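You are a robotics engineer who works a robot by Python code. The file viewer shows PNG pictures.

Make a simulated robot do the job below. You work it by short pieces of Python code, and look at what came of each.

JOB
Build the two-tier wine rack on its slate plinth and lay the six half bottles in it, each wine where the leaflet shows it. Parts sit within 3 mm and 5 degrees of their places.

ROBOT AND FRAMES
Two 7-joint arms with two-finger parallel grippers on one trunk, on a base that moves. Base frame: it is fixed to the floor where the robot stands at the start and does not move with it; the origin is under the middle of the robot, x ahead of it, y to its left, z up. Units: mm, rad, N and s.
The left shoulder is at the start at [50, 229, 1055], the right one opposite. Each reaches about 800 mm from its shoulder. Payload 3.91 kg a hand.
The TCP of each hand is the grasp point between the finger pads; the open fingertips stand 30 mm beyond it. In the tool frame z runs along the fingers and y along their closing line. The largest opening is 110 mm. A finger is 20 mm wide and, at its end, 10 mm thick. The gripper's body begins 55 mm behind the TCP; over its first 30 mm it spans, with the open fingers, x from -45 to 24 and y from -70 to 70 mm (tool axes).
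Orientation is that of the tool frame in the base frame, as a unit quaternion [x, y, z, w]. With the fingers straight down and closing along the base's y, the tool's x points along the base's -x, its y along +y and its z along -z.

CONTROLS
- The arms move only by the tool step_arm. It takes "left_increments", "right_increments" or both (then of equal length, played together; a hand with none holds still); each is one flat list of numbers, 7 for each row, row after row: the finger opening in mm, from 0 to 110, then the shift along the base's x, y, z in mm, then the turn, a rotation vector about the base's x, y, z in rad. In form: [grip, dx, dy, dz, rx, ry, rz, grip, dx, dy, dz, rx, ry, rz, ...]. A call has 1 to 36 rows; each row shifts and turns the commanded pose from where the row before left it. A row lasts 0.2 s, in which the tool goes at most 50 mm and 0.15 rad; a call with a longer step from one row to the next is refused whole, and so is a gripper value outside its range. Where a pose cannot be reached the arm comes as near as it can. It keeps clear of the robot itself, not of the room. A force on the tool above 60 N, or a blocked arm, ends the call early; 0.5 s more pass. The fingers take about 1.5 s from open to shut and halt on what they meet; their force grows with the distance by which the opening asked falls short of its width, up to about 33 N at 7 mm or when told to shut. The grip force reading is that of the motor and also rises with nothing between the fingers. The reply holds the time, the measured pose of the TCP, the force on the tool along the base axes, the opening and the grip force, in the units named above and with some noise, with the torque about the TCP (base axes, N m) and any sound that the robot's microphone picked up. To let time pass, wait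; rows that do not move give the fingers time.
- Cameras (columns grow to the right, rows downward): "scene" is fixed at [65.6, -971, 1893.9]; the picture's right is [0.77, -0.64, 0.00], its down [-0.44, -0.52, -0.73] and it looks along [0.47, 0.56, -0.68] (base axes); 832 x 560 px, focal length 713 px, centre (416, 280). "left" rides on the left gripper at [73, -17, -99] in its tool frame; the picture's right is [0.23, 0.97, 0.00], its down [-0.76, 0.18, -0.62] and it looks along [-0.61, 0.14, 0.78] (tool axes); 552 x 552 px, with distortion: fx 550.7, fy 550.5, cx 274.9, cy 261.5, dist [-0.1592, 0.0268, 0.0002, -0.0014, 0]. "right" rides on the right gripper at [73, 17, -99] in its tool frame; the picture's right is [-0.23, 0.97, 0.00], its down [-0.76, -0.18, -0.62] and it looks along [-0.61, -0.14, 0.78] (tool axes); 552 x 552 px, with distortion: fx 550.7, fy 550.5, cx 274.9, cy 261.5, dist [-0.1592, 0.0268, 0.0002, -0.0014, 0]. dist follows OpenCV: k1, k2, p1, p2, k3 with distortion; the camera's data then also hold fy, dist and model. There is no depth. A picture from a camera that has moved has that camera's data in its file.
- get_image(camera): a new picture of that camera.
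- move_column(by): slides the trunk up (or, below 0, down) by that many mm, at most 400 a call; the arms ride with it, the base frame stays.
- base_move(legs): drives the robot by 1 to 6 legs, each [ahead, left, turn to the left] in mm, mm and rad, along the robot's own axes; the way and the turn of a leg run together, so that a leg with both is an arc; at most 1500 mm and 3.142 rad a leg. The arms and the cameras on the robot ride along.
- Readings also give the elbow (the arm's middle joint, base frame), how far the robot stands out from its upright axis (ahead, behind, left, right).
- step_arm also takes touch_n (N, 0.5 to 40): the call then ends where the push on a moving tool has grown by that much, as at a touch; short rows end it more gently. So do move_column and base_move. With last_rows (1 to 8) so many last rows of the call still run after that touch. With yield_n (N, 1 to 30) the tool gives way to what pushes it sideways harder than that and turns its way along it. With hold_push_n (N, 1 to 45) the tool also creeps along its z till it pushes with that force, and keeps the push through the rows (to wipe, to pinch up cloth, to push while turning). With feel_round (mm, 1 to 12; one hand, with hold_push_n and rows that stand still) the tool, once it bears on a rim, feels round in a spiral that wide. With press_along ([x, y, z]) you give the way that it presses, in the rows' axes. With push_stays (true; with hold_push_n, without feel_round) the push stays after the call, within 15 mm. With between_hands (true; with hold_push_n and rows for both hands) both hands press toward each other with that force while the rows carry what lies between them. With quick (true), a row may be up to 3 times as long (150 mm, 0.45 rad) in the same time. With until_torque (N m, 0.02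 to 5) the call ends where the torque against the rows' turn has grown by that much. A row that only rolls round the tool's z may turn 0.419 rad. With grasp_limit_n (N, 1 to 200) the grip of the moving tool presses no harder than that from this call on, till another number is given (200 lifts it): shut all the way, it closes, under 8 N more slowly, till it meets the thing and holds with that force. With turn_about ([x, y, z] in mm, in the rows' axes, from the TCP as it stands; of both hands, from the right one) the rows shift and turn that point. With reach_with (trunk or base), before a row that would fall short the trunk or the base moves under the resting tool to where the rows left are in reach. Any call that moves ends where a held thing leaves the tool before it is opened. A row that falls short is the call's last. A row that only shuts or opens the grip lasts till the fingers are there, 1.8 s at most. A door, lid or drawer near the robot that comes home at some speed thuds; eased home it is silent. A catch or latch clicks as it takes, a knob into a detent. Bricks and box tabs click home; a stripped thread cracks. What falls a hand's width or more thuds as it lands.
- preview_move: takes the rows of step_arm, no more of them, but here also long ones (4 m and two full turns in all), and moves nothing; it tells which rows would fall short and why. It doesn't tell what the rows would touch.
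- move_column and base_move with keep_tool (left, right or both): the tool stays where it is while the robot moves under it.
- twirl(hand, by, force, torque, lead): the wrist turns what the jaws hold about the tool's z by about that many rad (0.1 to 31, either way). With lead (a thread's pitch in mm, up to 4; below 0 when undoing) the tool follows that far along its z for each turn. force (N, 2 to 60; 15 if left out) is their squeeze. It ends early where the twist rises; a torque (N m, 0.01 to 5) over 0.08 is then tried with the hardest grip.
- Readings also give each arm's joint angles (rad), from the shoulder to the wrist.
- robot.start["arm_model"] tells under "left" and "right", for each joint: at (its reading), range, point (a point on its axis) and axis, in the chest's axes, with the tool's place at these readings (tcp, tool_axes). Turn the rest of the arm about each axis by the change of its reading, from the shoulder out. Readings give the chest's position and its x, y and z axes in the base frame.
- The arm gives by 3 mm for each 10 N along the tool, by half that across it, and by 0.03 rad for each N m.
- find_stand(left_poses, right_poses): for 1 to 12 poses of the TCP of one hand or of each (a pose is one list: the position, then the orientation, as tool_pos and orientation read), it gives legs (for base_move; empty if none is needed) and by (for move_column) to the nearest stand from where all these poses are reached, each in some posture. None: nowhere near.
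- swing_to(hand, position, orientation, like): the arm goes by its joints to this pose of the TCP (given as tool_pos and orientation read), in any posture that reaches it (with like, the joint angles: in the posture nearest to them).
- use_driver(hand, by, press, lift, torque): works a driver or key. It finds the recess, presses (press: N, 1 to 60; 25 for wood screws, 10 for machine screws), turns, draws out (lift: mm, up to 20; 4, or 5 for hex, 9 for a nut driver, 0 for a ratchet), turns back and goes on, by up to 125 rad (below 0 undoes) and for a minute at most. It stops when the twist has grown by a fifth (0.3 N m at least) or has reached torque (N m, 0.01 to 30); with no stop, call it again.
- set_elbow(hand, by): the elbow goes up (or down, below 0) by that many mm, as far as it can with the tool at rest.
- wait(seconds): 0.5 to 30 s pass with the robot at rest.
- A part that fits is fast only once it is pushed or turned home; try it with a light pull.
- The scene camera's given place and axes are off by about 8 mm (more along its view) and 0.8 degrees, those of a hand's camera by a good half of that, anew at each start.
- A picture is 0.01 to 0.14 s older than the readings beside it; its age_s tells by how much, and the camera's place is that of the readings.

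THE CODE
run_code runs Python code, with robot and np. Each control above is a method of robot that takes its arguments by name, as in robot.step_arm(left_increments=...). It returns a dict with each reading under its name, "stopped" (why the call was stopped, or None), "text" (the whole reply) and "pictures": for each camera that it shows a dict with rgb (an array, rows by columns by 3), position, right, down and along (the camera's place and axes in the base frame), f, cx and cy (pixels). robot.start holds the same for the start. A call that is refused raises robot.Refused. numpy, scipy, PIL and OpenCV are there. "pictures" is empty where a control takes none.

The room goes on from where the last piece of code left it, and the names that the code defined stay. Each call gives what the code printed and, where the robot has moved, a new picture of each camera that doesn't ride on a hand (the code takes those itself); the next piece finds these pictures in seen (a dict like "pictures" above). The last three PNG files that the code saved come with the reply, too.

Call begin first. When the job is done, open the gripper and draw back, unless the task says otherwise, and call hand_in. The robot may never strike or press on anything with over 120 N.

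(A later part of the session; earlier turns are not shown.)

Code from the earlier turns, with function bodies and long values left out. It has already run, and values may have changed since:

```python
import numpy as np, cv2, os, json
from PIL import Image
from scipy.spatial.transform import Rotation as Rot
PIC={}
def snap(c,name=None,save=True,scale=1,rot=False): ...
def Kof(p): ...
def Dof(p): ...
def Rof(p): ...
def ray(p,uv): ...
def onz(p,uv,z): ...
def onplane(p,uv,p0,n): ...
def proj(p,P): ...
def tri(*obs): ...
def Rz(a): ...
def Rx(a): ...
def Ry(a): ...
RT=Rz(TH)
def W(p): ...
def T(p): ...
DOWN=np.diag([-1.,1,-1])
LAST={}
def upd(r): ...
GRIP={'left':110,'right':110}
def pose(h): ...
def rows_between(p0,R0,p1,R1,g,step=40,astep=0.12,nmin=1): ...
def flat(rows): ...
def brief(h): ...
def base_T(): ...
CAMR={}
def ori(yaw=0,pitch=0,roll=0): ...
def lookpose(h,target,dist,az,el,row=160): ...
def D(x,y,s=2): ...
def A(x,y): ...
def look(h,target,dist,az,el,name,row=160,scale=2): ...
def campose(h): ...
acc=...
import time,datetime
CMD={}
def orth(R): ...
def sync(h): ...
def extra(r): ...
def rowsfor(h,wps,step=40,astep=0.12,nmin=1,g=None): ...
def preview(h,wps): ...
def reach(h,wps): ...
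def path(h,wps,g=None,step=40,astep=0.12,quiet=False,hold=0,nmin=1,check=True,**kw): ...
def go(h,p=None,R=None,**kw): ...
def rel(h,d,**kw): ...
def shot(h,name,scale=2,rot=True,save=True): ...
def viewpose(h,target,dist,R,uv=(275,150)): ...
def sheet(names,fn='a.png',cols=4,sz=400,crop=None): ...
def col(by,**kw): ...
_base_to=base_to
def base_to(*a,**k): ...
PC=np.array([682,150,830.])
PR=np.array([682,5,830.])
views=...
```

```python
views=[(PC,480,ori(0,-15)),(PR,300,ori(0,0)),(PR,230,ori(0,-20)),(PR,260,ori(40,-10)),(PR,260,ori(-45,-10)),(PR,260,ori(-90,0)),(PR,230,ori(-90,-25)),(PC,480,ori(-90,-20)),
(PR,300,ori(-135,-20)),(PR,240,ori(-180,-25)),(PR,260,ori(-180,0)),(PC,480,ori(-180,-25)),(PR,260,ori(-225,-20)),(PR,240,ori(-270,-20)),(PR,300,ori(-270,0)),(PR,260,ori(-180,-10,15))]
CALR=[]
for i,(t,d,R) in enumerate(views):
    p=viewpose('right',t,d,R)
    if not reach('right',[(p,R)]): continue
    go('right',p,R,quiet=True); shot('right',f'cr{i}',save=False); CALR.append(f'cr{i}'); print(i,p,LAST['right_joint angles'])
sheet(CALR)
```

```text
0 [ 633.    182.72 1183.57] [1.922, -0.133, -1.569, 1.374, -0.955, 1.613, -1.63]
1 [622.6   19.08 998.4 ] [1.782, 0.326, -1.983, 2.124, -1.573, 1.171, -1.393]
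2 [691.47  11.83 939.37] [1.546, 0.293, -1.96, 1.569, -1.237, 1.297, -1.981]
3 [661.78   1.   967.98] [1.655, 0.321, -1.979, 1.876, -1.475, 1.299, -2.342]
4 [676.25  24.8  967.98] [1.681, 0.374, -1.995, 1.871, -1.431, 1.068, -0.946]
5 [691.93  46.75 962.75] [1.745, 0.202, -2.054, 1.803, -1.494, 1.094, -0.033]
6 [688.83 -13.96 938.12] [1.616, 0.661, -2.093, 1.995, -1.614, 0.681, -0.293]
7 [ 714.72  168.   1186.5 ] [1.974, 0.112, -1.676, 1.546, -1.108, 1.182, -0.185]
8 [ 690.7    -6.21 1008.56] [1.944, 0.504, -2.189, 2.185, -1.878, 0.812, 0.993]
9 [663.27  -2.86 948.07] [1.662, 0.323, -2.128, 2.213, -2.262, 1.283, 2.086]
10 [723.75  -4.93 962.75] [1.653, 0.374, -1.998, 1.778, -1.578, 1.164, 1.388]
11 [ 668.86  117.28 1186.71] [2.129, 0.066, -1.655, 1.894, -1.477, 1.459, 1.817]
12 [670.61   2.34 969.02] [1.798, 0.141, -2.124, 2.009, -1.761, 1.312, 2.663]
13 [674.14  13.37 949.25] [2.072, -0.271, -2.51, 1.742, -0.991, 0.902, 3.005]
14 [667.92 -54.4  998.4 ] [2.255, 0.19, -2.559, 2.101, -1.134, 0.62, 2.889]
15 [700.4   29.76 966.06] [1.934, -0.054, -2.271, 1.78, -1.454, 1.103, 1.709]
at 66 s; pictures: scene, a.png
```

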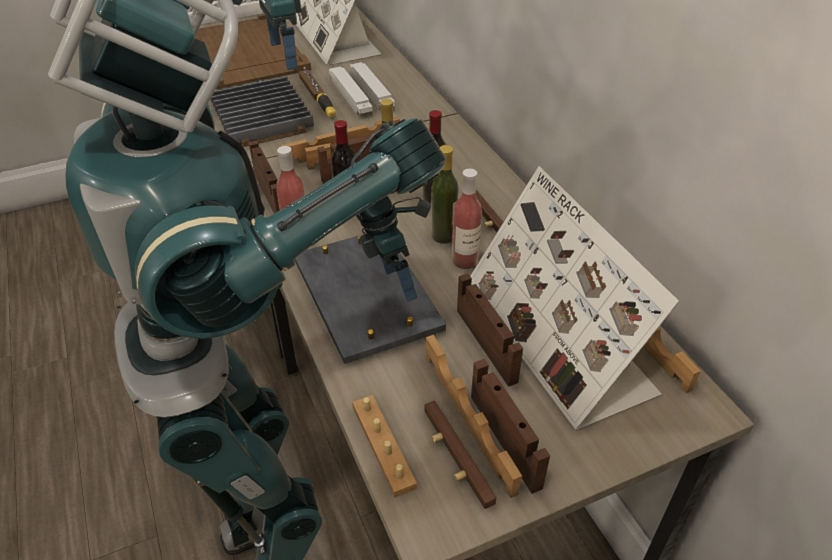

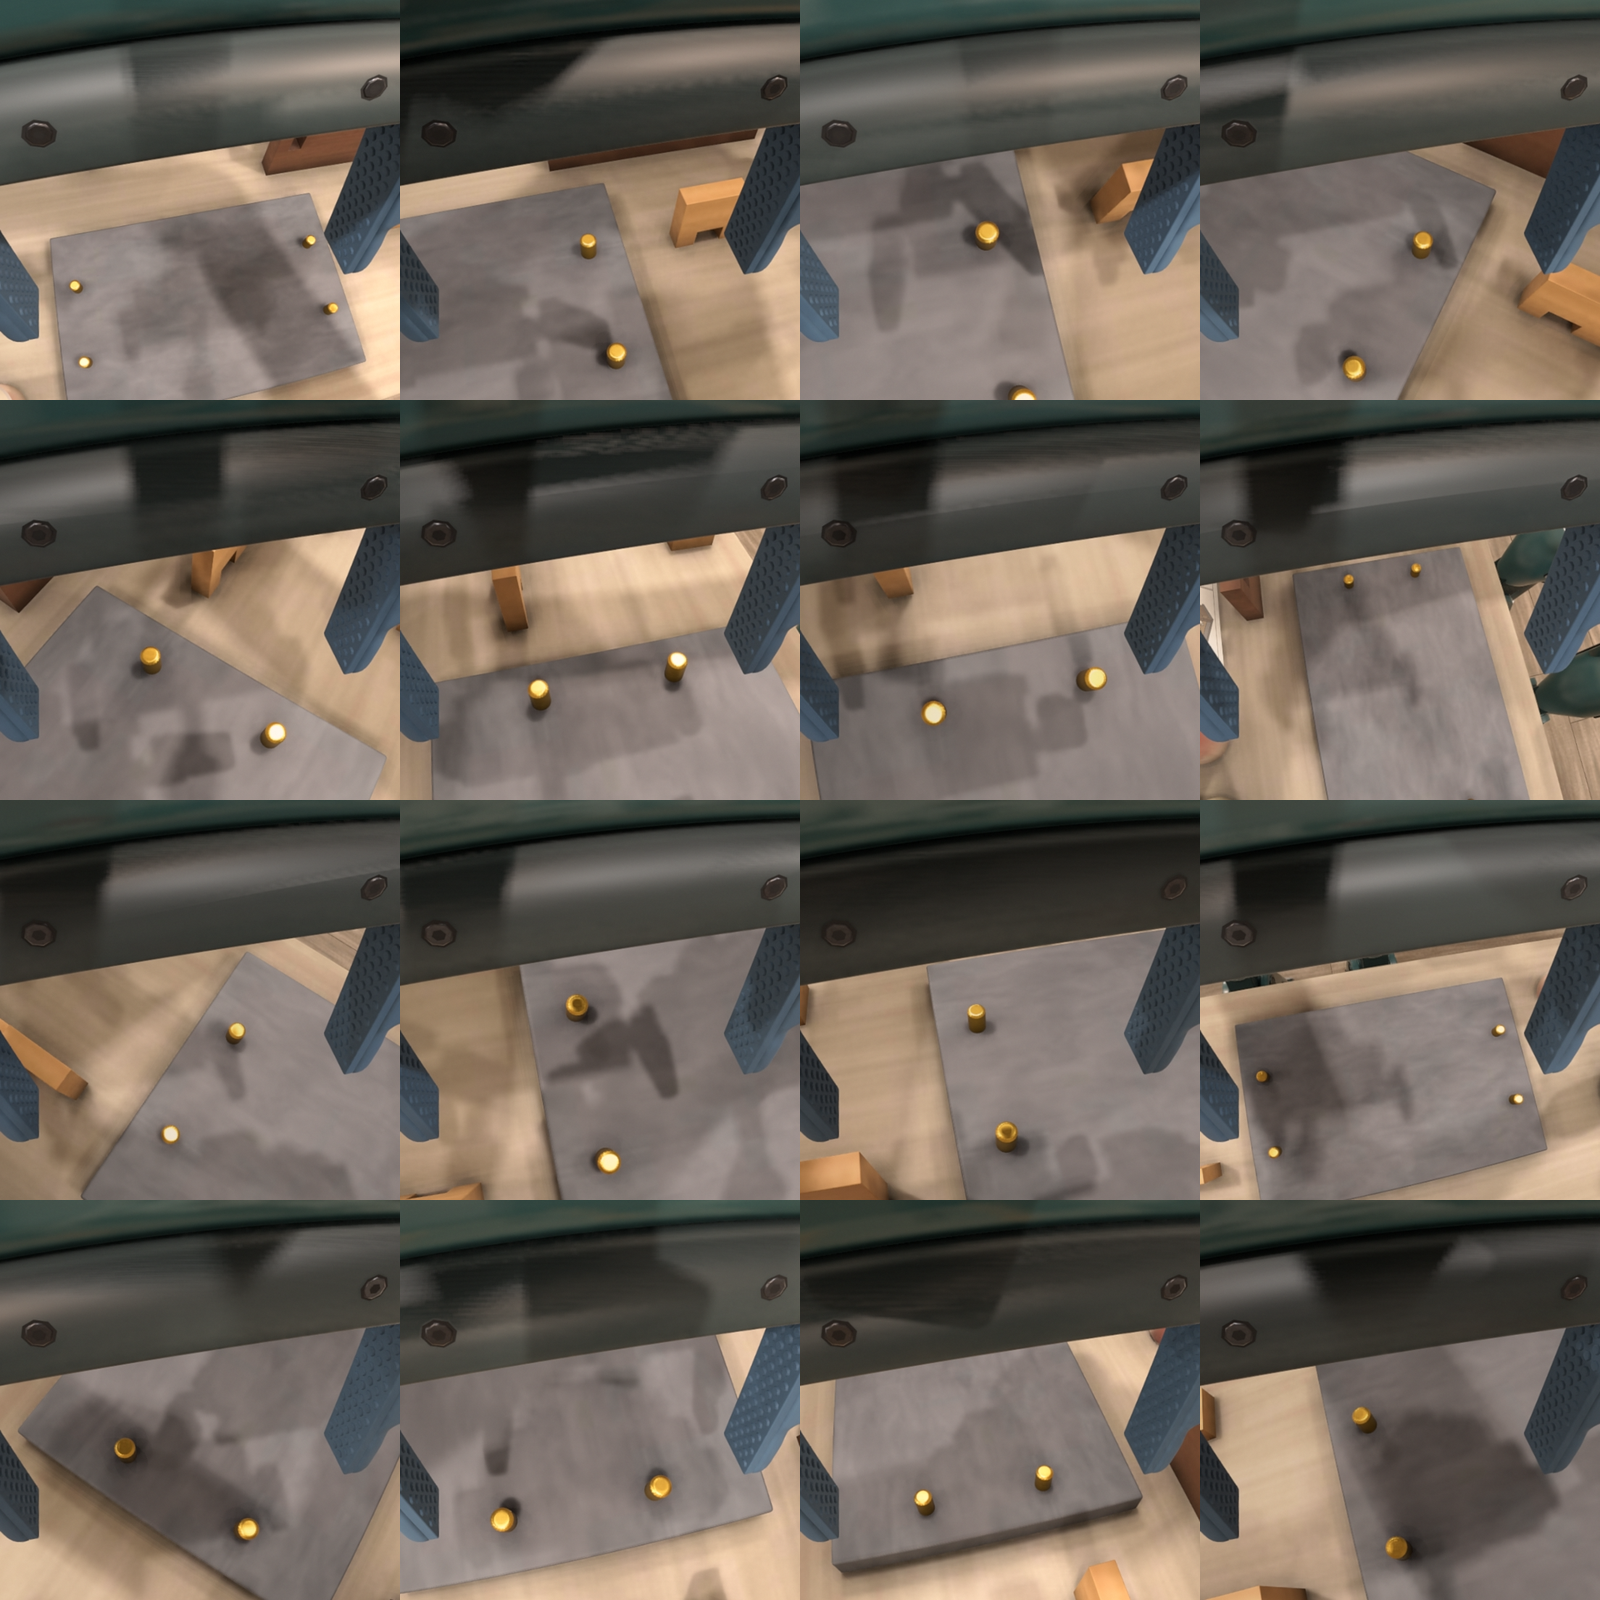

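```python
from scipy.optimize import least_squares
from scipy import ndimage as ndi
CP0={'left':np.array([73,-17,-99.]),'right':np.array([73,17,-99.])}
CAL={'left':np.zeros(6),'right':np.zeros(6)}
def toolof(p,mode='mix'):
    h=p['hand']; Rb=RT.T@orth(Rof(p)@CAMR[h].T); b=T(p['position'])-Rb@CP0[h]
    a,Ra=p['tool']
    if mode=='tool': return a,Ra
    if mode=='cam': return b,Rb
    if mode=='cmd': return p['cmd']
    return (a+b)/2,orth(Ra+Rb)
def cam(p,cal=None,mode='mix',tool=None):
    """calibrated camera dict in the table frame"""
    if isinstance(p,str): p=PIC[p]
    h=p['hand']; c=CAL[h] if cal is None else cal
    t,R=tool if tool is not None else p.get('fix') or toolof(p,mode)
    Rc=R@orth(CAMR[h])@Rot.from_rotvec(c[3:]/1000).as_matrix()
    q={k:p[k] for k in ('f','fy','cx','cy','dist','rgb')}
    q.update(position=t+R@(CP0[h]+c[:3]),right=Rc[:,0],down=Rc[:,1],along=Rc[:,2]); return q
PIN=np.array([[638,297,830],[726,297,830],[636,5,830],[724,5,830.]])
def findpins(n,PIN=PIN,win=40):
    p=PIC[n]; c=cam(p); rgb=cv2.resize(p['rgb'],None,fx=3,fy=3,interpolation=cv2.INTER_CUBIC).astype(float)
    ch=(rgb[...,1]-rgb[...,2])/(rgb[...,1]+rgb[...,2]+12)
    m=ndi.binary_fill_holes(ch>0.17); lab,N=ndi.label(m); out={}
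    blobs=[]
    for i,s in enumerate(ndi.find_objects(lab)):
        mm=lab[s]==i+1; a=mm.sum()
        if a<400 or a>16000 or s[0].start==0 or s[1].start==0: continue
        pts=np.argwhere(mm)[:,::-1]+[s[1].start,s[0].start]
        M=cv2.moments(cv2.convexHull(pts.astype(np.int32)))
        if a/M['m00']<0.8: continue
        blobs.append((np.array([M['m10'],M['m01']])/M['m00']/3-1/3,a/9))
    for k,X in enumerate(PIN):
        if (X-c['position'])@c['along']<50: continue
        uv=proj(c,X)[0]
        if not blobs: continue
        b=min(blobs,key=lambda b:np.linalg.norm(b[0]-uv))
        if np.linalg.norm(b[0]-uv)<win: out[k]=b[0]
    return out
OBS={n:findpins(n) for n in CALR}
print({n:list(o) for n,o in OBS.items()})
def calib(names,mode,PIN0=PIN,show=False):
    def f(x):
        P=x[6:].reshape(4,3); r=[]
        for n in names:
            c=cam(n,x[:6],mode)
            for k,uv in OBS[n].items(): r+=list((proj(c,P[k])[0]-uv)*np.linalg.norm(P[k]-c['position'])/550)
        return np.r_[r,x[:3]/4*0.6,x[3:6]/8*0.6]
    s=least_squares(f,np.r_[np.zeros(6),PIN0.ravel()],loss='soft_l1',f_scale=1.5)
    print(mode,s.x[:6],'rms mm',np.sqrt(np.mean(s.fun[:-6]**2))); print(s.x[6:].reshape(4,3))
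    if show: print(s.fun[:-6].reshape(-1,2).T); print('sd',np.sqrt(np.diag(np.linalg.inv(s.jac.T@s.jac)))*0.7)
    return s.x
for m in ('tool','cam','cmd','mix'): x=calib(CALR,m,show=m=='mix')
```

```text
{'cr0': [0, 1, 2, 3], 'cr1': [2, 3], 'cr2': [3], 'cr3': [2, 3], 'cr4': [2, 3], 'cr5': [2, 3], 'cr6': [2, 3], 'cr7': [2, 3], 'cr8': [2, 3], 'cr9': [2, 3], 'cr10': [2, 3], 'cr11': [2, 3], 'cr12': [2, 3], 'cr13': [2, 3], 'cr14': [2, 3], 'cr15': [2, 3]}
tool [-4.19 -3.14 -2.36 -6.9  -2.77 -1.81] rms mm 0.5799524145066915
[[628.35 281.89 869.73]
 [719.07 288.33 834.87]
 [628.52   4.22 854.86]
 [712.76   3.93 854.81]]
cam [-5.82 -4.29 -0.46 -1.39 -0.98  0.36] rms mm 0.5540358773806993
[[633.52 289.45 824.12]
 [716.34 283.85 848.64]
 [630.05   3.87 853.59]
 [713.61   3.44 853.78]]
cmd [-4.57 -4.02 -1.05 -4.88 -0.04 -4.04] rms mm 0.6743826388235176
[[632.43 287.29 842.31]
 [732.28 297.06 792.71]
 [630.95   3.6  852.14]
 [715.07   3.83 852.41]]
mix [-5.01 -3.75 -1.37 -4.18 -1.78 -0.77] rms mm 0.37834017545839455
[[630.17 283.75 856.23]
 [712.63 282.42 860.35]
 [629.28   4.05 854.22]
 [713.19   3.69 854.29]]
[[ 0.   -0.   -0.03 -0.11 -0.12 -0.22  0.88 -0.17 -0.13  0.87  0.64 -0.32 -0.24 -0.01 -0.39 -0.18  0.17 -0.21 -0.3   0.05  0.42 -0.03  0.04 -0.14
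   0.54 -0.52 -0.17 -0.02  0.43  0.23  0.09 -0.3  -0.55]
 [ 0.    0.    0.1   0.24  0.18  0.49  0.07 -0.48  0.29  0.47  0.63  0.04 -0.25 -0.19 -0.08 -0.23 -0.33 -0.36 -0.25  0.43  1.07  0.85  0.23  0.07
   0.16 -0.69 -0.73 -0.37 -0.37 -0.34 -0.42  0.05  0.06]]
code18:52: RuntimeWarning: invalid value encountered in sqrt
  if show: print(s.fun[:-6].reshape(-1,2).T); print('sd',np.sqrt(np.diag(np.linalg.inv(s.jac.T@s.jac)))*0.7)
sd [0.54 0.41 1.28 1.38 1.26 2.26  nan  nan  nan  nan  nan  nan 0.29 0.23 0.89 0.24 0.21 0.88]
at 66 s; pictures: none, as the robot has not moved
```

```python
CAL['right']=x[:6].copy()
PIN=np.array([[630,284,854],[714,284,854],[629.3,4,854],[713.2,3.7,854.]])
PC=np.array([671,144,854.]); PR=np.array([671,4,854.])
go('right',(680,40,1130),ori(-180,-10),quiet=True)
for i,(t,d,R) in enumerate([((671,284,854),380,ori(-180,-20)),((671,284,854),380,ori(-90,-25)),((671,284,854),380,ori(-20,-20))]):
    p=viewpose('right',t,d,R); print(p)
    if p[2]>1100 and reach('right',[(p,R)]):
        go('right',p,R,quiet=True); shot('right',f'cr{16+i}',save=False); CALR.append(f'cr{16+i}')
go('right',(640,-350,1200),ori(-90,0))
views=[(PC,480,ori(0,-15)),((671,284,854),380,ori(20,-20)),((671,284,854),380,ori(90,-25)),(PC,480,ori(60,-20)),(PR,300,ori(0,0)),(PR,250,ori(0,-20)),(PR,260,ori(-40,-10)),(PR,260,ori(45,-10)),(PR,260,ori(90,0)),(PR,230,ori(90,-25)),
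(PR,300,ori(135,-20)),(PR,240,ori(180,-25)),(PR,260,ori(180,0)),(PC,480,ori(180,-25)),((671,284,854),380,ori(180,-20)),(PR,260,ori(225,-20)),(PR,240,ori(270,-20))]
for t,d,R in views: print(viewpose('left',t,d,R))
```

```text
[ 678.01  261.64 1111.65]
[ 693.36  268.53 1111.28]
[ 672.06  307.41 1111.65]
UNREACH right hand would fall short: row 4, 5 (row 4: joint 2 at its end (1 is at the shoulder); short by 5.0 mm and 0.105 rad; no clear posture reaches the last pose from here; it does with the base 71.0 mm ahead and 71.0 to the left; it does with the tool turned by [0.192, -0.14, -0.087] rad about the base axes; with reach_with the robot looks for a place from which the rows are in reach)
right p=[ 638.03 -348.97 1199.4 ] z=[0.003, 0.008, -1.0] y=[1.0, 0.0, 0.003] F=[0.87 0.24 0.7 ] open=109.8 gf=0.1 stop=None
   err [-1.97  1.03 -0.6 ] [ 0.43 -0.19  0.01]
[ 620.53  111.78 1207.33]
[ 670.82  260.56 1111.55]
[ 692.97  298.29 1111.29]
[ 689.17  111.02 1210.38]
[ 610.75   -9.76 1022.02]
[677.5   -4.64 983.08]
[650.35   8.71 991.78]
[664.51 -16.16 991.78]
[680.66 -38.48 986.42]
[677.59  22.25 962.13]
[ 680.13   14.33 1032.49]
[653.01  11.61 972.08]
[713.48  13.66 986.42]
[ 659.35  176.22 1210.73]
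[ 679.19  305.97 1111.55]
[660.37   7.04 992.96]
[663.39  -3.63 973.19]
at 77 s; pictures: scene
```

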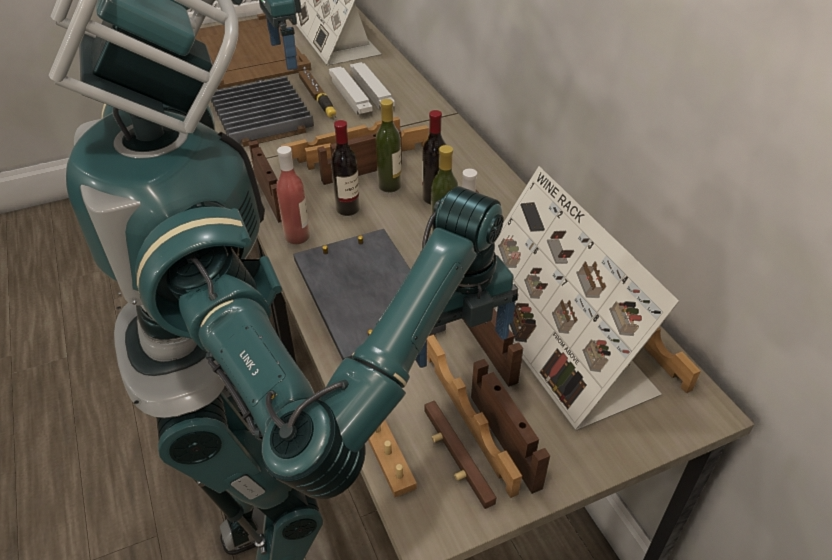

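```python
CALL=[]
for i,(t,d,R) in enumerate(views):
    p=viewpose('left',t,d+(20 if d==380 else 0),R)
    if not reach('left',[(p,R)]): continue
    go('left',p,R,quiet=True); shot('left',f'cl{i}',save=False); CALL.append(f'cl{i}'); e=T(LAST['left_elbow']); print(i,p,e)
    if e[2]<1150: print('elbow low'); break
for n in CALL+CALR: OBS[n]=findpins(n,PIN)
print({n:list(OBS[n]) for n in CALL+CALR})
x=calib(CALL,'mix',PIN,True); xr=calib(CALR,'mix',PIN,True)
```

```text
0 [ 620.53  111.78 1207.33] [ 576.41  390.96 1443.  ]
1 [ 669.4   257.86 1131.32] [ 538.8   505.56 1371.  ]
2 [ 695.02  297.76 1131.18] [ 463.4   570.17 1315.6 ]
3 [ 689.17  111.02 1210.38] [ 586.31  437.79 1397.3 ]
4 [ 610.75   -9.76 1022.02] [ 653.55  252.89 1354.9 ]
5 [677.5   -4.64 983.08] [ 670.43  270.82 1269.2 ]
6 [650.35   8.71 991.78] [ 667.22  265.25 1293.1 ]
7 [664.51 -16.16 991.78] [ 661.14  273.92 1323.  ]
8 [680.66 -38.48 986.42] [ 646.74  209.11 1345.  ]
9 [677.59  22.25 962.13] [ 656.31  336.56 1327.3 ]
10 [ 680.13   14.33 1032.49] [ 640.25  308.35 1382.3 ]
11 [653.01  11.61 972.08] [ 653.11  228.97 1335.4 ]
12 [713.48  13.66 986.42] [ 664.63  284.05 1303.3 ]
13 [ 659.35  176.22 1210.73] [ 527.71  467.75 1434.6 ]
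14 [ 681.44  308.02 1131.32] [ 460.55  567.39 1329.3 ]
15 [660.37   7.04 992.96] [ 655.3  221.9 1313.6]
16 [663.39  -3.63 973.19] [ 617.77  147.37 1353.3 ]
{'cl0': [0, 1, 3], 'cl1': [1], 'cl2': [], 'cl3': [1], 'cl4': [2, 3], 'cl5': [2, 3], 'cl6': [2, 3], 'cl7': [2, 3], 'cl8': [2, 3], 'cl9': [2, 3], 'cl10': [2, 3], 'cl11': [2, 3], 'cl12': [2, 3], 'cl13': [], 'cl14': [0], 'cl15': [2, 3], 'cl16': [2, 3], 'cr0': [0, 1, 2, 3], 'cr1': [2, 3], 'cr2': [3], 'cr3': [2, 3], 'cr4': [2, 3], 'cr5': [2, 3], 'cr6': [2, 3], 'cr7': [2, 3], 'cr8': [2, 3], 'cr9': [2, 3], 'cr10': [2, 3], 'cr11': [2, 3], 'cr12': [2, 3], 'cr13': [2, 3], 'cr14': [2, 3], 'cr15': [2, 3], 'cr16': [0, 1], 'cr17': [0, 1]}
mix [-3.27 -1.48 -0.58 13.07 11.2   3.96] rms mm 0.4753055458475466
[[629.69 283.34 851.26]
 [713.65 284.45 849.03]
 [629.3    4.57 852.31]
 [712.72   4.63 852.3 ]]
[[-0.02  0.56  0.27 -0.36  0.07 -0.39 -0.34 -1.07 -0.53  0.06  0.31  0.86  0.62  0.24 -0.05 -0.3   0.27 -1.05 -0.51  0.78  0.71  0.36  0.28 -0.01
  -0.71 -1.1   0.52  0.14]
 [ 0.01 -0.18 -0.46  0.41 -0.46  0.48  1.2   0.21 -0.3  -0.58  0.35 -0.41 -0.09 -0.   -0.07  0.15  0.06  0.21  0.35 -0.07  0.14  0.38 -0.83  0.02
  -0.33  0.02 -0.14  0.15]]
sd [1.84 1.24 2.53 3.58 2.9  4.02 0.61 0.59 4.7  0.76 0.94 5.3  0.53 0.27 1.09 0.56 0.26 1.13]
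mix [-4.71 -3.9  -2.26 -3.66 -0.8  -0.56] rms mm 0.40704789684137493
[[629.65 284.42 857.98]
 [713.44 284.2  856.63]
 [629.16   4.   854.44]
 [713.3    3.65 854.49]]
[[ 0.46  0.48 -0.19 -0.24 -0.21 -0.34  0.82 -0.26 -0.22  0.83  0.57 -0.32 -0.27  0.01 -0.41 -0.54 -0.08 -0.26 -0.34  0.05  0.44 -0.05  0.06 -0.62
   0.02 -0.56 -0.19 -0.1   0.4   0.13 -0.01 -0.28 -0.51  0.23  0.39  0.68  0.62]
 [-0.38 -0.37  0.13  0.39  0.25  0.56  0.03 -0.47  0.28  0.53  0.67  0.11 -0.2  -0.21 -0.09 -0.26 -0.42 -0.34 -0.26  0.33  1.01  0.86  0.23  0.2
   0.22 -0.78 -0.8  -0.44 -0.44 -0.32 -0.4   0.01  0.02  0.18  0.17  0.21  0.08]]
sd [0.53 0.41 1.19 1.32 1.2  2.22 0.55 0.5  2.99 0.52 0.53 3.34 0.28 0.23 0.87 0.23 0.21 0.87]
at 112 s; pictures: scene
```

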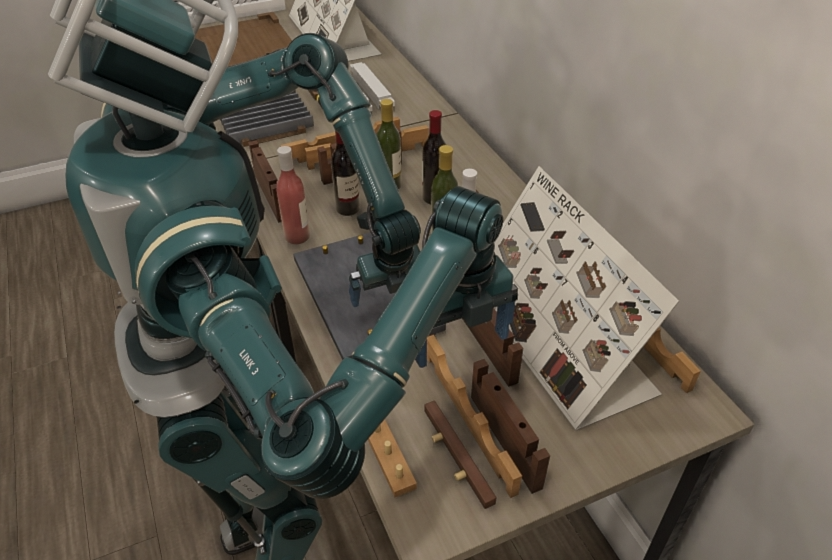

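```python
go('left',(670,100,1200),ori(180,-10),quiet=True)
def findpins(n,PIN=PIN,win=25):
    p=PIC[n]; c=cam(p); rgb=cv2.resize(p['rgb'],None,fx=3,fy=3,interpolation=cv2.INTER_CUBIC).astype(float)
    ch=(rgb[...,1]-rgb[...,2])/(rgb[...,1]+rgb[...,2]+12); out={}
    for k,X in enumerate(PIN):
        if (X-c['position'])@c['along']<50: continue
        uv=proj(c,X)[0]; rr=550*13/np.linalg.norm(X-c['position'])
        if uv.min()<rr*0.7 or uv[0]>552-rr*.7 or uv[1]>330: continue
        yy,xx=np.mgrid[:1656,:1656]; disk=(xx-uv[0]*3-1)**2+(yy-uv[1]*3-1)**2<(3*rr)**2
        bg=np.percentile(ch[disk],25); m=disk&((ch>bg+0.15)|(rgb[...,1]>235))
        lab,N=ndi.label(ndi.binary_opening(m,iterations=1))
        if N==0: continue
        m=lab==1+np.argmax(ndi.sum(m,lab,range(1,N+1)))
        M=cv2.moments(cv2.convexHull(np.argwhere(m)[:,::-1].astype(np.int32)))
        a=M['m00']/9*(np.linalg.norm(X-c['position'])/550)**2
        if 85<a<260: out[k]=np.array([M['m10'],M['m01']])/M['m00']/3-1/3
    return out
CAL['left']=x[:6].copy();CAL['right']=xr[:6].copy()
for n in CALL+CALR: OBS[n]=findpins(n,PIN)
print({n:list(OBS[n]) for n in CALL+CALR})
def f(x):
    P=np.c_[x[12:20].reshape(4,2),np.full(4,x[20])]; r=[]
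    for n in CALL+CALR:
        c=cam(n,x[:6] if n[1]=='l' else x[6:12])
        for k,uv in OBS[n].items(): r+=list((proj(c,P[k])[0]-uv)*np.linalg.norm(P[k]-c['position'])/550)
    return np.r_[r,x[:3]/3*0.6,x[3:6]/7*0.6,x[6:9]/3*.6,x[9:12]/7*.6]
s=least_squares(f,np.r_[CAL['left'],CAL['right'],PIN[:,:2].ravel(),854],loss='soft_l1',f_scale=1.2)
print(s.x,np.sqrt(np.mean(s.fun[:-12]**2)));print(np.sqrt(np.diag(np.linalg.inv(s.jac.T@s.jac)))*0.7)
CAL['left']=s.x[:6].copy();CAL['right']=s.x[6:12].copy(); PIN=np.c_[s.x[12:20].reshape(4,2),np.full(4,s.x[20])]
sheet(CALL[:16])
```

```text
{'cl0': [0, 1, 2, 3], 'cl1': [0, 1], 'cl2': [0, 1], 'cl3': [0, 1], 'cl4': [2, 3], 'cl5': [2, 3], 'cl6': [2, 3], 'cl7': [2, 3], 'cl8': [2, 3], 'cl9': [2, 3], 'cl10': [2, 3], 'cl11': [2, 3], 'cl12': [2, 3], 'cl13': [0, 1, 2, 3], 'cl14': [0, 1], 'cl15': [2, 3], 'cl16': [2, 3], 'cr0': [0, 1, 2, 3], 'cr1': [2, 3], 'cr2': [3], 'cr3': [2, 3], 'cr4': [2, 3], 'cr5': [2, 3], 'cr6': [2, 3], 'cr7': [2, 3], 'cr8': [2, 3], 'cr9': [2, 3], 'cr10': [2, 3], 'cr11': [0, 1, 2, 3], 'cr12': [2, 3], 'cr13': [2, 3], 'cr14': [2, 3], 'cr15': [2, 3], 'cr16': [0, 1], 'cr17': [0, 1]}
[ -1.58  -2.57  -4.29  11.77  13.17   6.35  -5.11  -3.9   -0.99  -4.    -0.97  -1.65 629.4  284.24 713.48 284.12 629.2    4.29 713.19   4.09 853.86] 0.589644648706105
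[0.52 0.45 1.02 1.2  1.2  1.79 0.46 0.37 0.95 1.21 1.07 1.75 0.29 0.28 0.27 0.27 0.19 0.17 0.17 0.16 0.61]
at 115 s; pictures: scene, a.png
```

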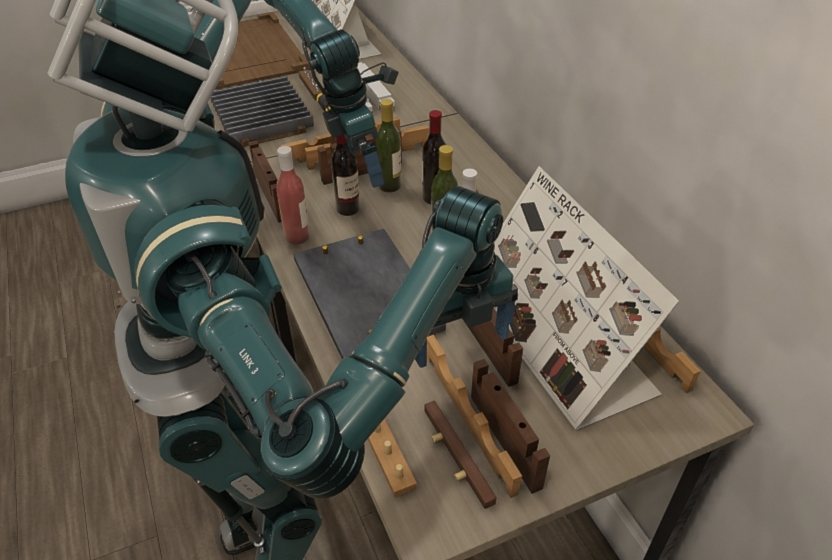

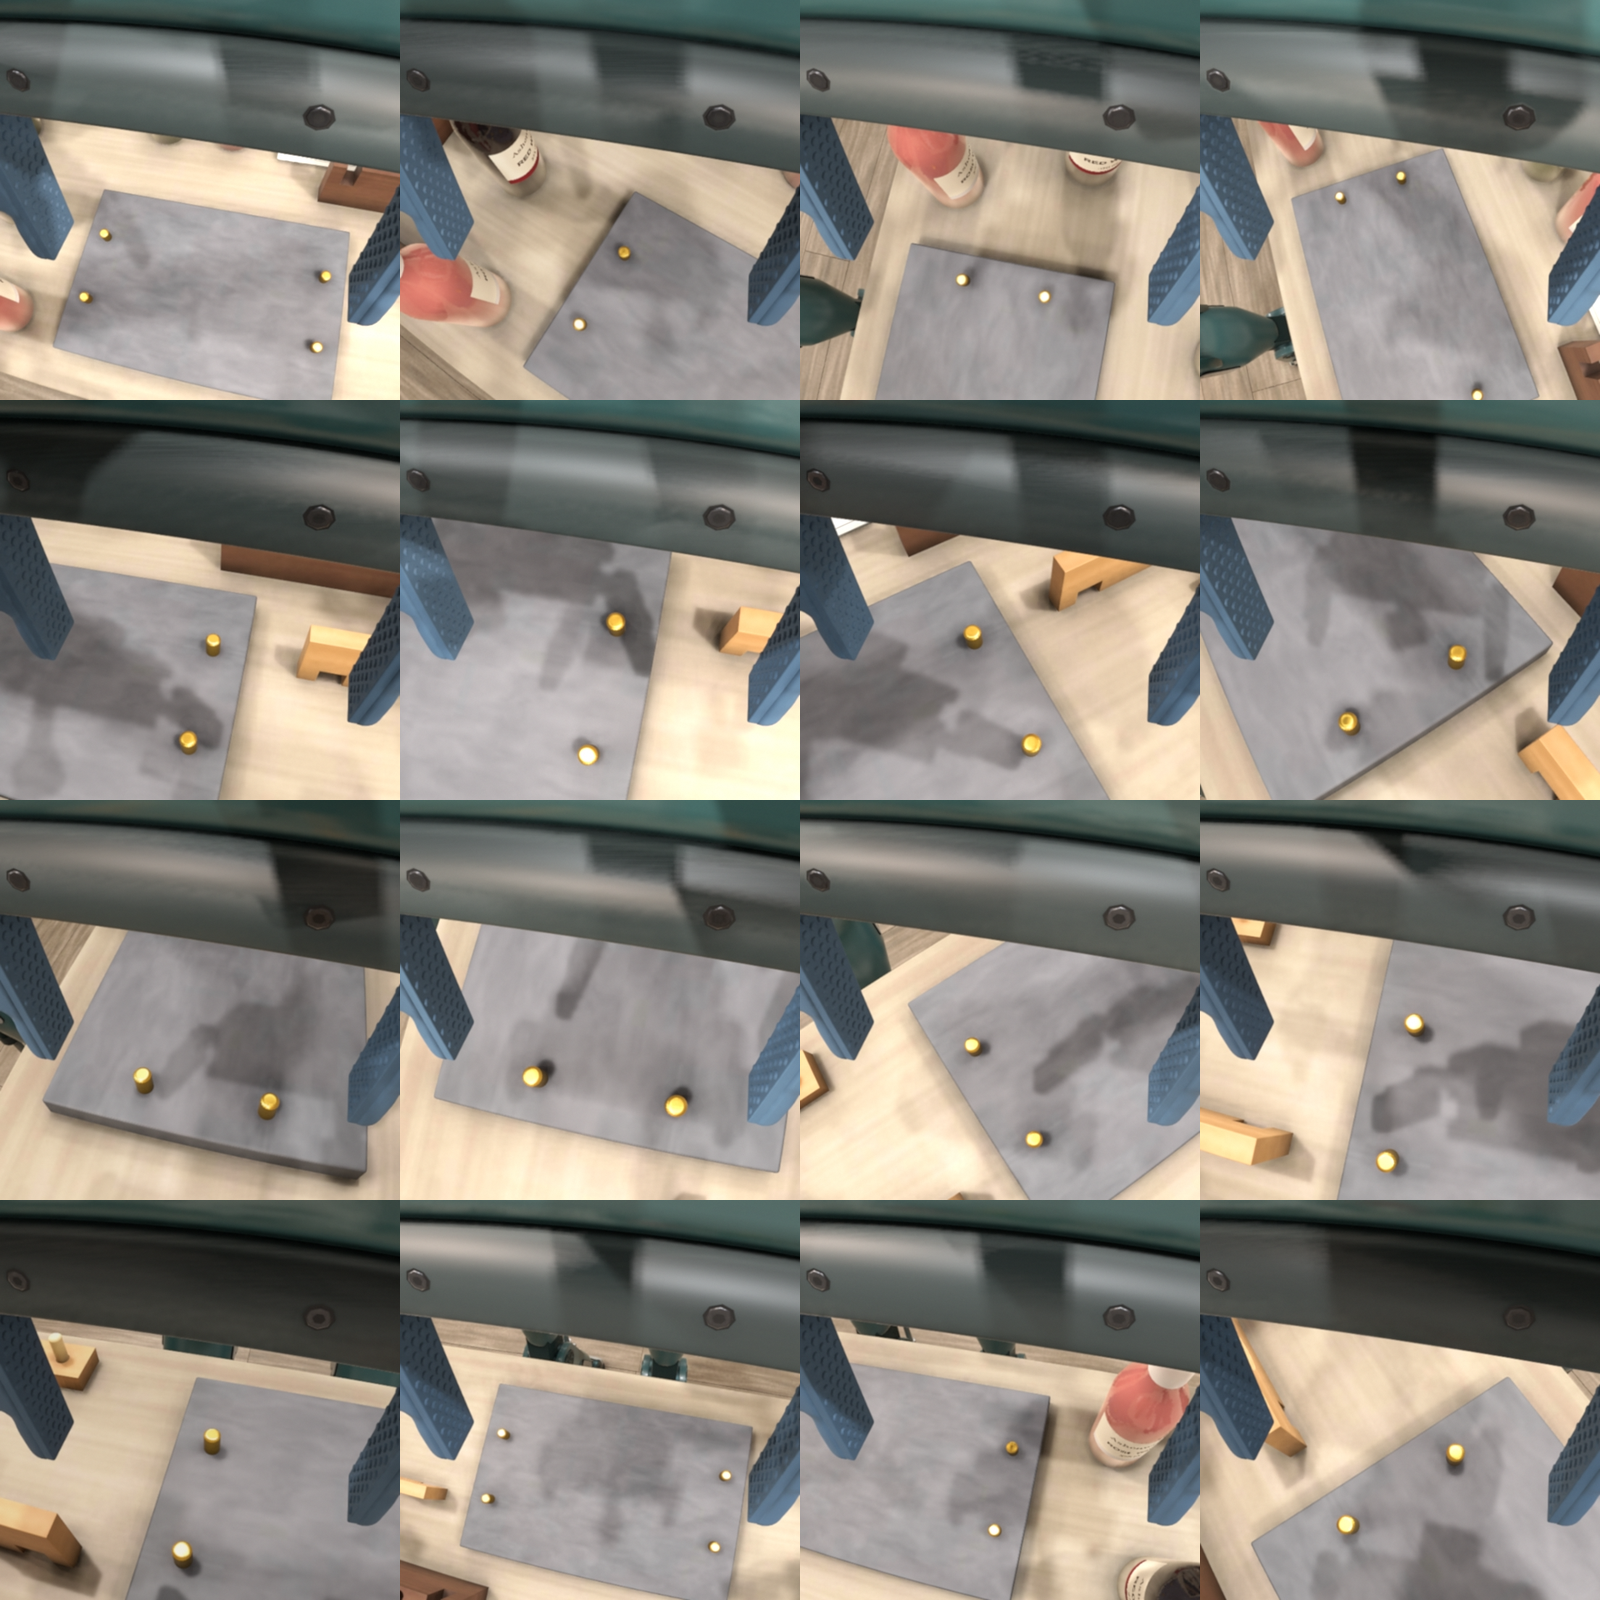

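```python
go('left',(640,480,1250),ori(90,0),quiet=True)
def view(h,name,t,d,R,save=False,minz=None):
    p=viewpose(h,t,d,R)
    if minz and p[2]<minz: print('too low',p); return
    if not reach(h,[(p,R)]): print(name,p); return
    go(h,p,R,quiet=True); shot(h,name,save=save); print(name,p,'elbow',T(LAST[h+'_elbow']))
view('right','a1',(670,-230,850),450,ori(-13,-20))
view('right','a2',(830,-90,880),330,ori(-13,0))
view('right','a3',(760,-300,880),330,ori(-13,0))
view('right','a4',(700,-210,850),420,ori(-13,10))
view('right','a5',(560,-210,850),330,ori(-13,-25))
view('right','a6',(720,-260,850),420,ori(-103,-25))
view('right','a7',(800,-90,880),330,ori(-103,-25))
view('right','a8',(600,-230,850),330,ori(-193,0))
sheet(['a1','a2','a3','a4'],'a.png',2,700);sheet([n for n in ['a5','a6','a7','a8'] if n in PIC],'b.png',2,700)
```

```text
a1 [ 662.34 -197.84 1176.84] elbow [ 528.93 -431.26 1287.3 ]
a2 [ 763.08  -56.92 1075.14] elbow [ 626.32 -325.77 1265.5 ]
a3 [ 693.08 -266.92 1075.14] elbow [ 466.09 -466.38 1254.6 ]
UNREACH right hand would fall short: row 2, 3 (row 2: joint 4 at its end (1 is at the shoulder); short by 6.0 mm and 0.0 rad; the last pose is in reach with the trunk moved by -150.0 mm; with reach_with the robot looks for a place from which the rows are in reach)
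a4 [ 551.55 -148.52 1101.67]
a5 [ 580.07 -197.   1057.56] elbow [ 483.01 -457.46 1245.8 ]
a6 [ 742.56 -280.13 1147.05] elbow [ 445.21 -473.39 1267.4 ]
a7 [ 813.   -110.07 1087.56] elbow [ 574.88 -396.64 1252.8 ]
a8 [ 666.92 -263.08 1045.14] elbow [ 454.29 -470.21 1249.7 ]
Traceback (most recent call last):
  File "code22", line 16, in <module>
    sheet(['a1','a2','a3','a4'],'a.png',2,700);sheet([n for n in ['a5','a6','a7','a8'] if n in PIC],'b.png',2,700)
    ~~~~~^^^^^^^^^^^^^^^^^^^^^^^^^^^^^^^^^^^^^
  File "code16", line 9, in sheet
    im.paste(Image.fromarray(PIC[n]['rgb']).rotate(180).resize((sz,sz),Image.LANCZOS),((i%cols)*sz,(i//cols)*sz))
                             ~~~^^^
KeyError: 'a4'
at 135 s; pictures: scene
```

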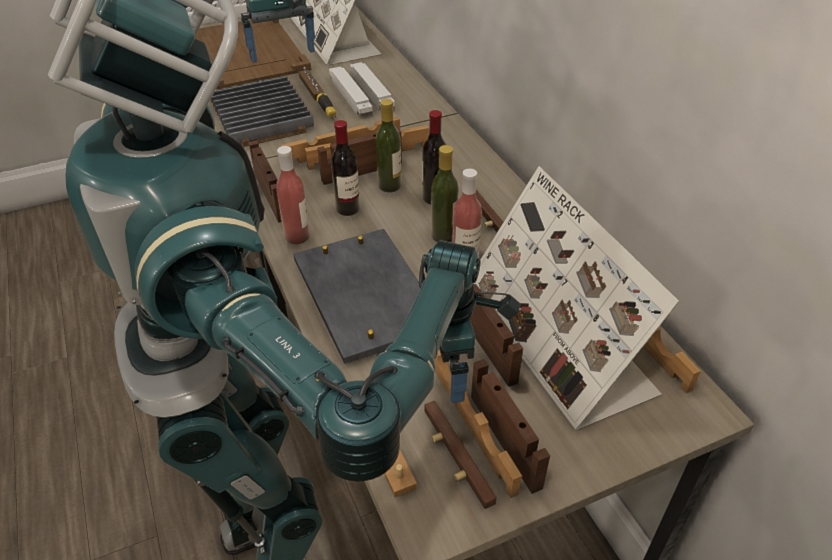

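```python
from PIL import ImageDraw
def disp(n,segs=None,s=2,pts=None):
    p=PIC[n]; im=Image.fromarray(p['rgb'][:345][::-1,::-1].copy()).resize((int(552*s),int(345*s)),Image.LANCZOS)
    d=ImageDraw.Draw(im); d.text((5,5),n,fill=(255,255,0))
    if segs is not None:
        c=cam(n)
        for a,b in segs:
            P=np.linspace(a,b,12); cc=(P-c['position'])@Rof(c); ok=(cc[:,2]>20)&(np.hypot(cc[:,0],cc[:,1])<1.1*cc[:,2])
            if ok.sum()<2: continue
            uv=proj(c,P[ok]); xy=np.c_[(551-uv[:,0]+.5)*s-.5,(344-uv[:,1]+.5)*s-.5]
            d.line([tuple(q) for q in xy],fill=(0,255,255),width=1)
    if pts is not None and len(pts):
        for u_,v_ in pts:
            x_,y_=(551-u_+.5)*s-.5,(344-v_+.5)*s-.5; d.ellipse([x_-1,y_-1,x_+1,y_+1],fill=(255,0,255))
    return im
def show(names,fn='a.png',segs=None,s=2,cols=1,pts=None):
    if isinstance(names,str): names=[names]
    ims=[disp(n,segs,s,None if pts is None else pts.get(n)) for n in names]; w,h=ims[0].size
    im=Image.new('RGB',(w*cols,h*((len(ims)+cols-1)//cols)))
    for i,m in enumerate(ims): im.paste(m,((i%cols)*w,(i//cols)*h))
    im.save(fn)
def U(x,y,s=2): 
    y=y%int(345*s); x=x%int(552*s)
    return (551-((x+.5)/s-.5),344-((y+.5)/s-.5))
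def TR(*obs,s=2): return tri(*[(cam(n),U(x,y,s)) for n,x,y in obs])
def Z(n,x,y,z,s=2): return onz(cam(n),U(x,y,s),z)
show(['a1','a2'],'a.png');show(['a3','a5'],'b.png');show(['a6','a7'],'c.png')
```

```text
at 135 s; pictures: a.png, b.png, c.png
```

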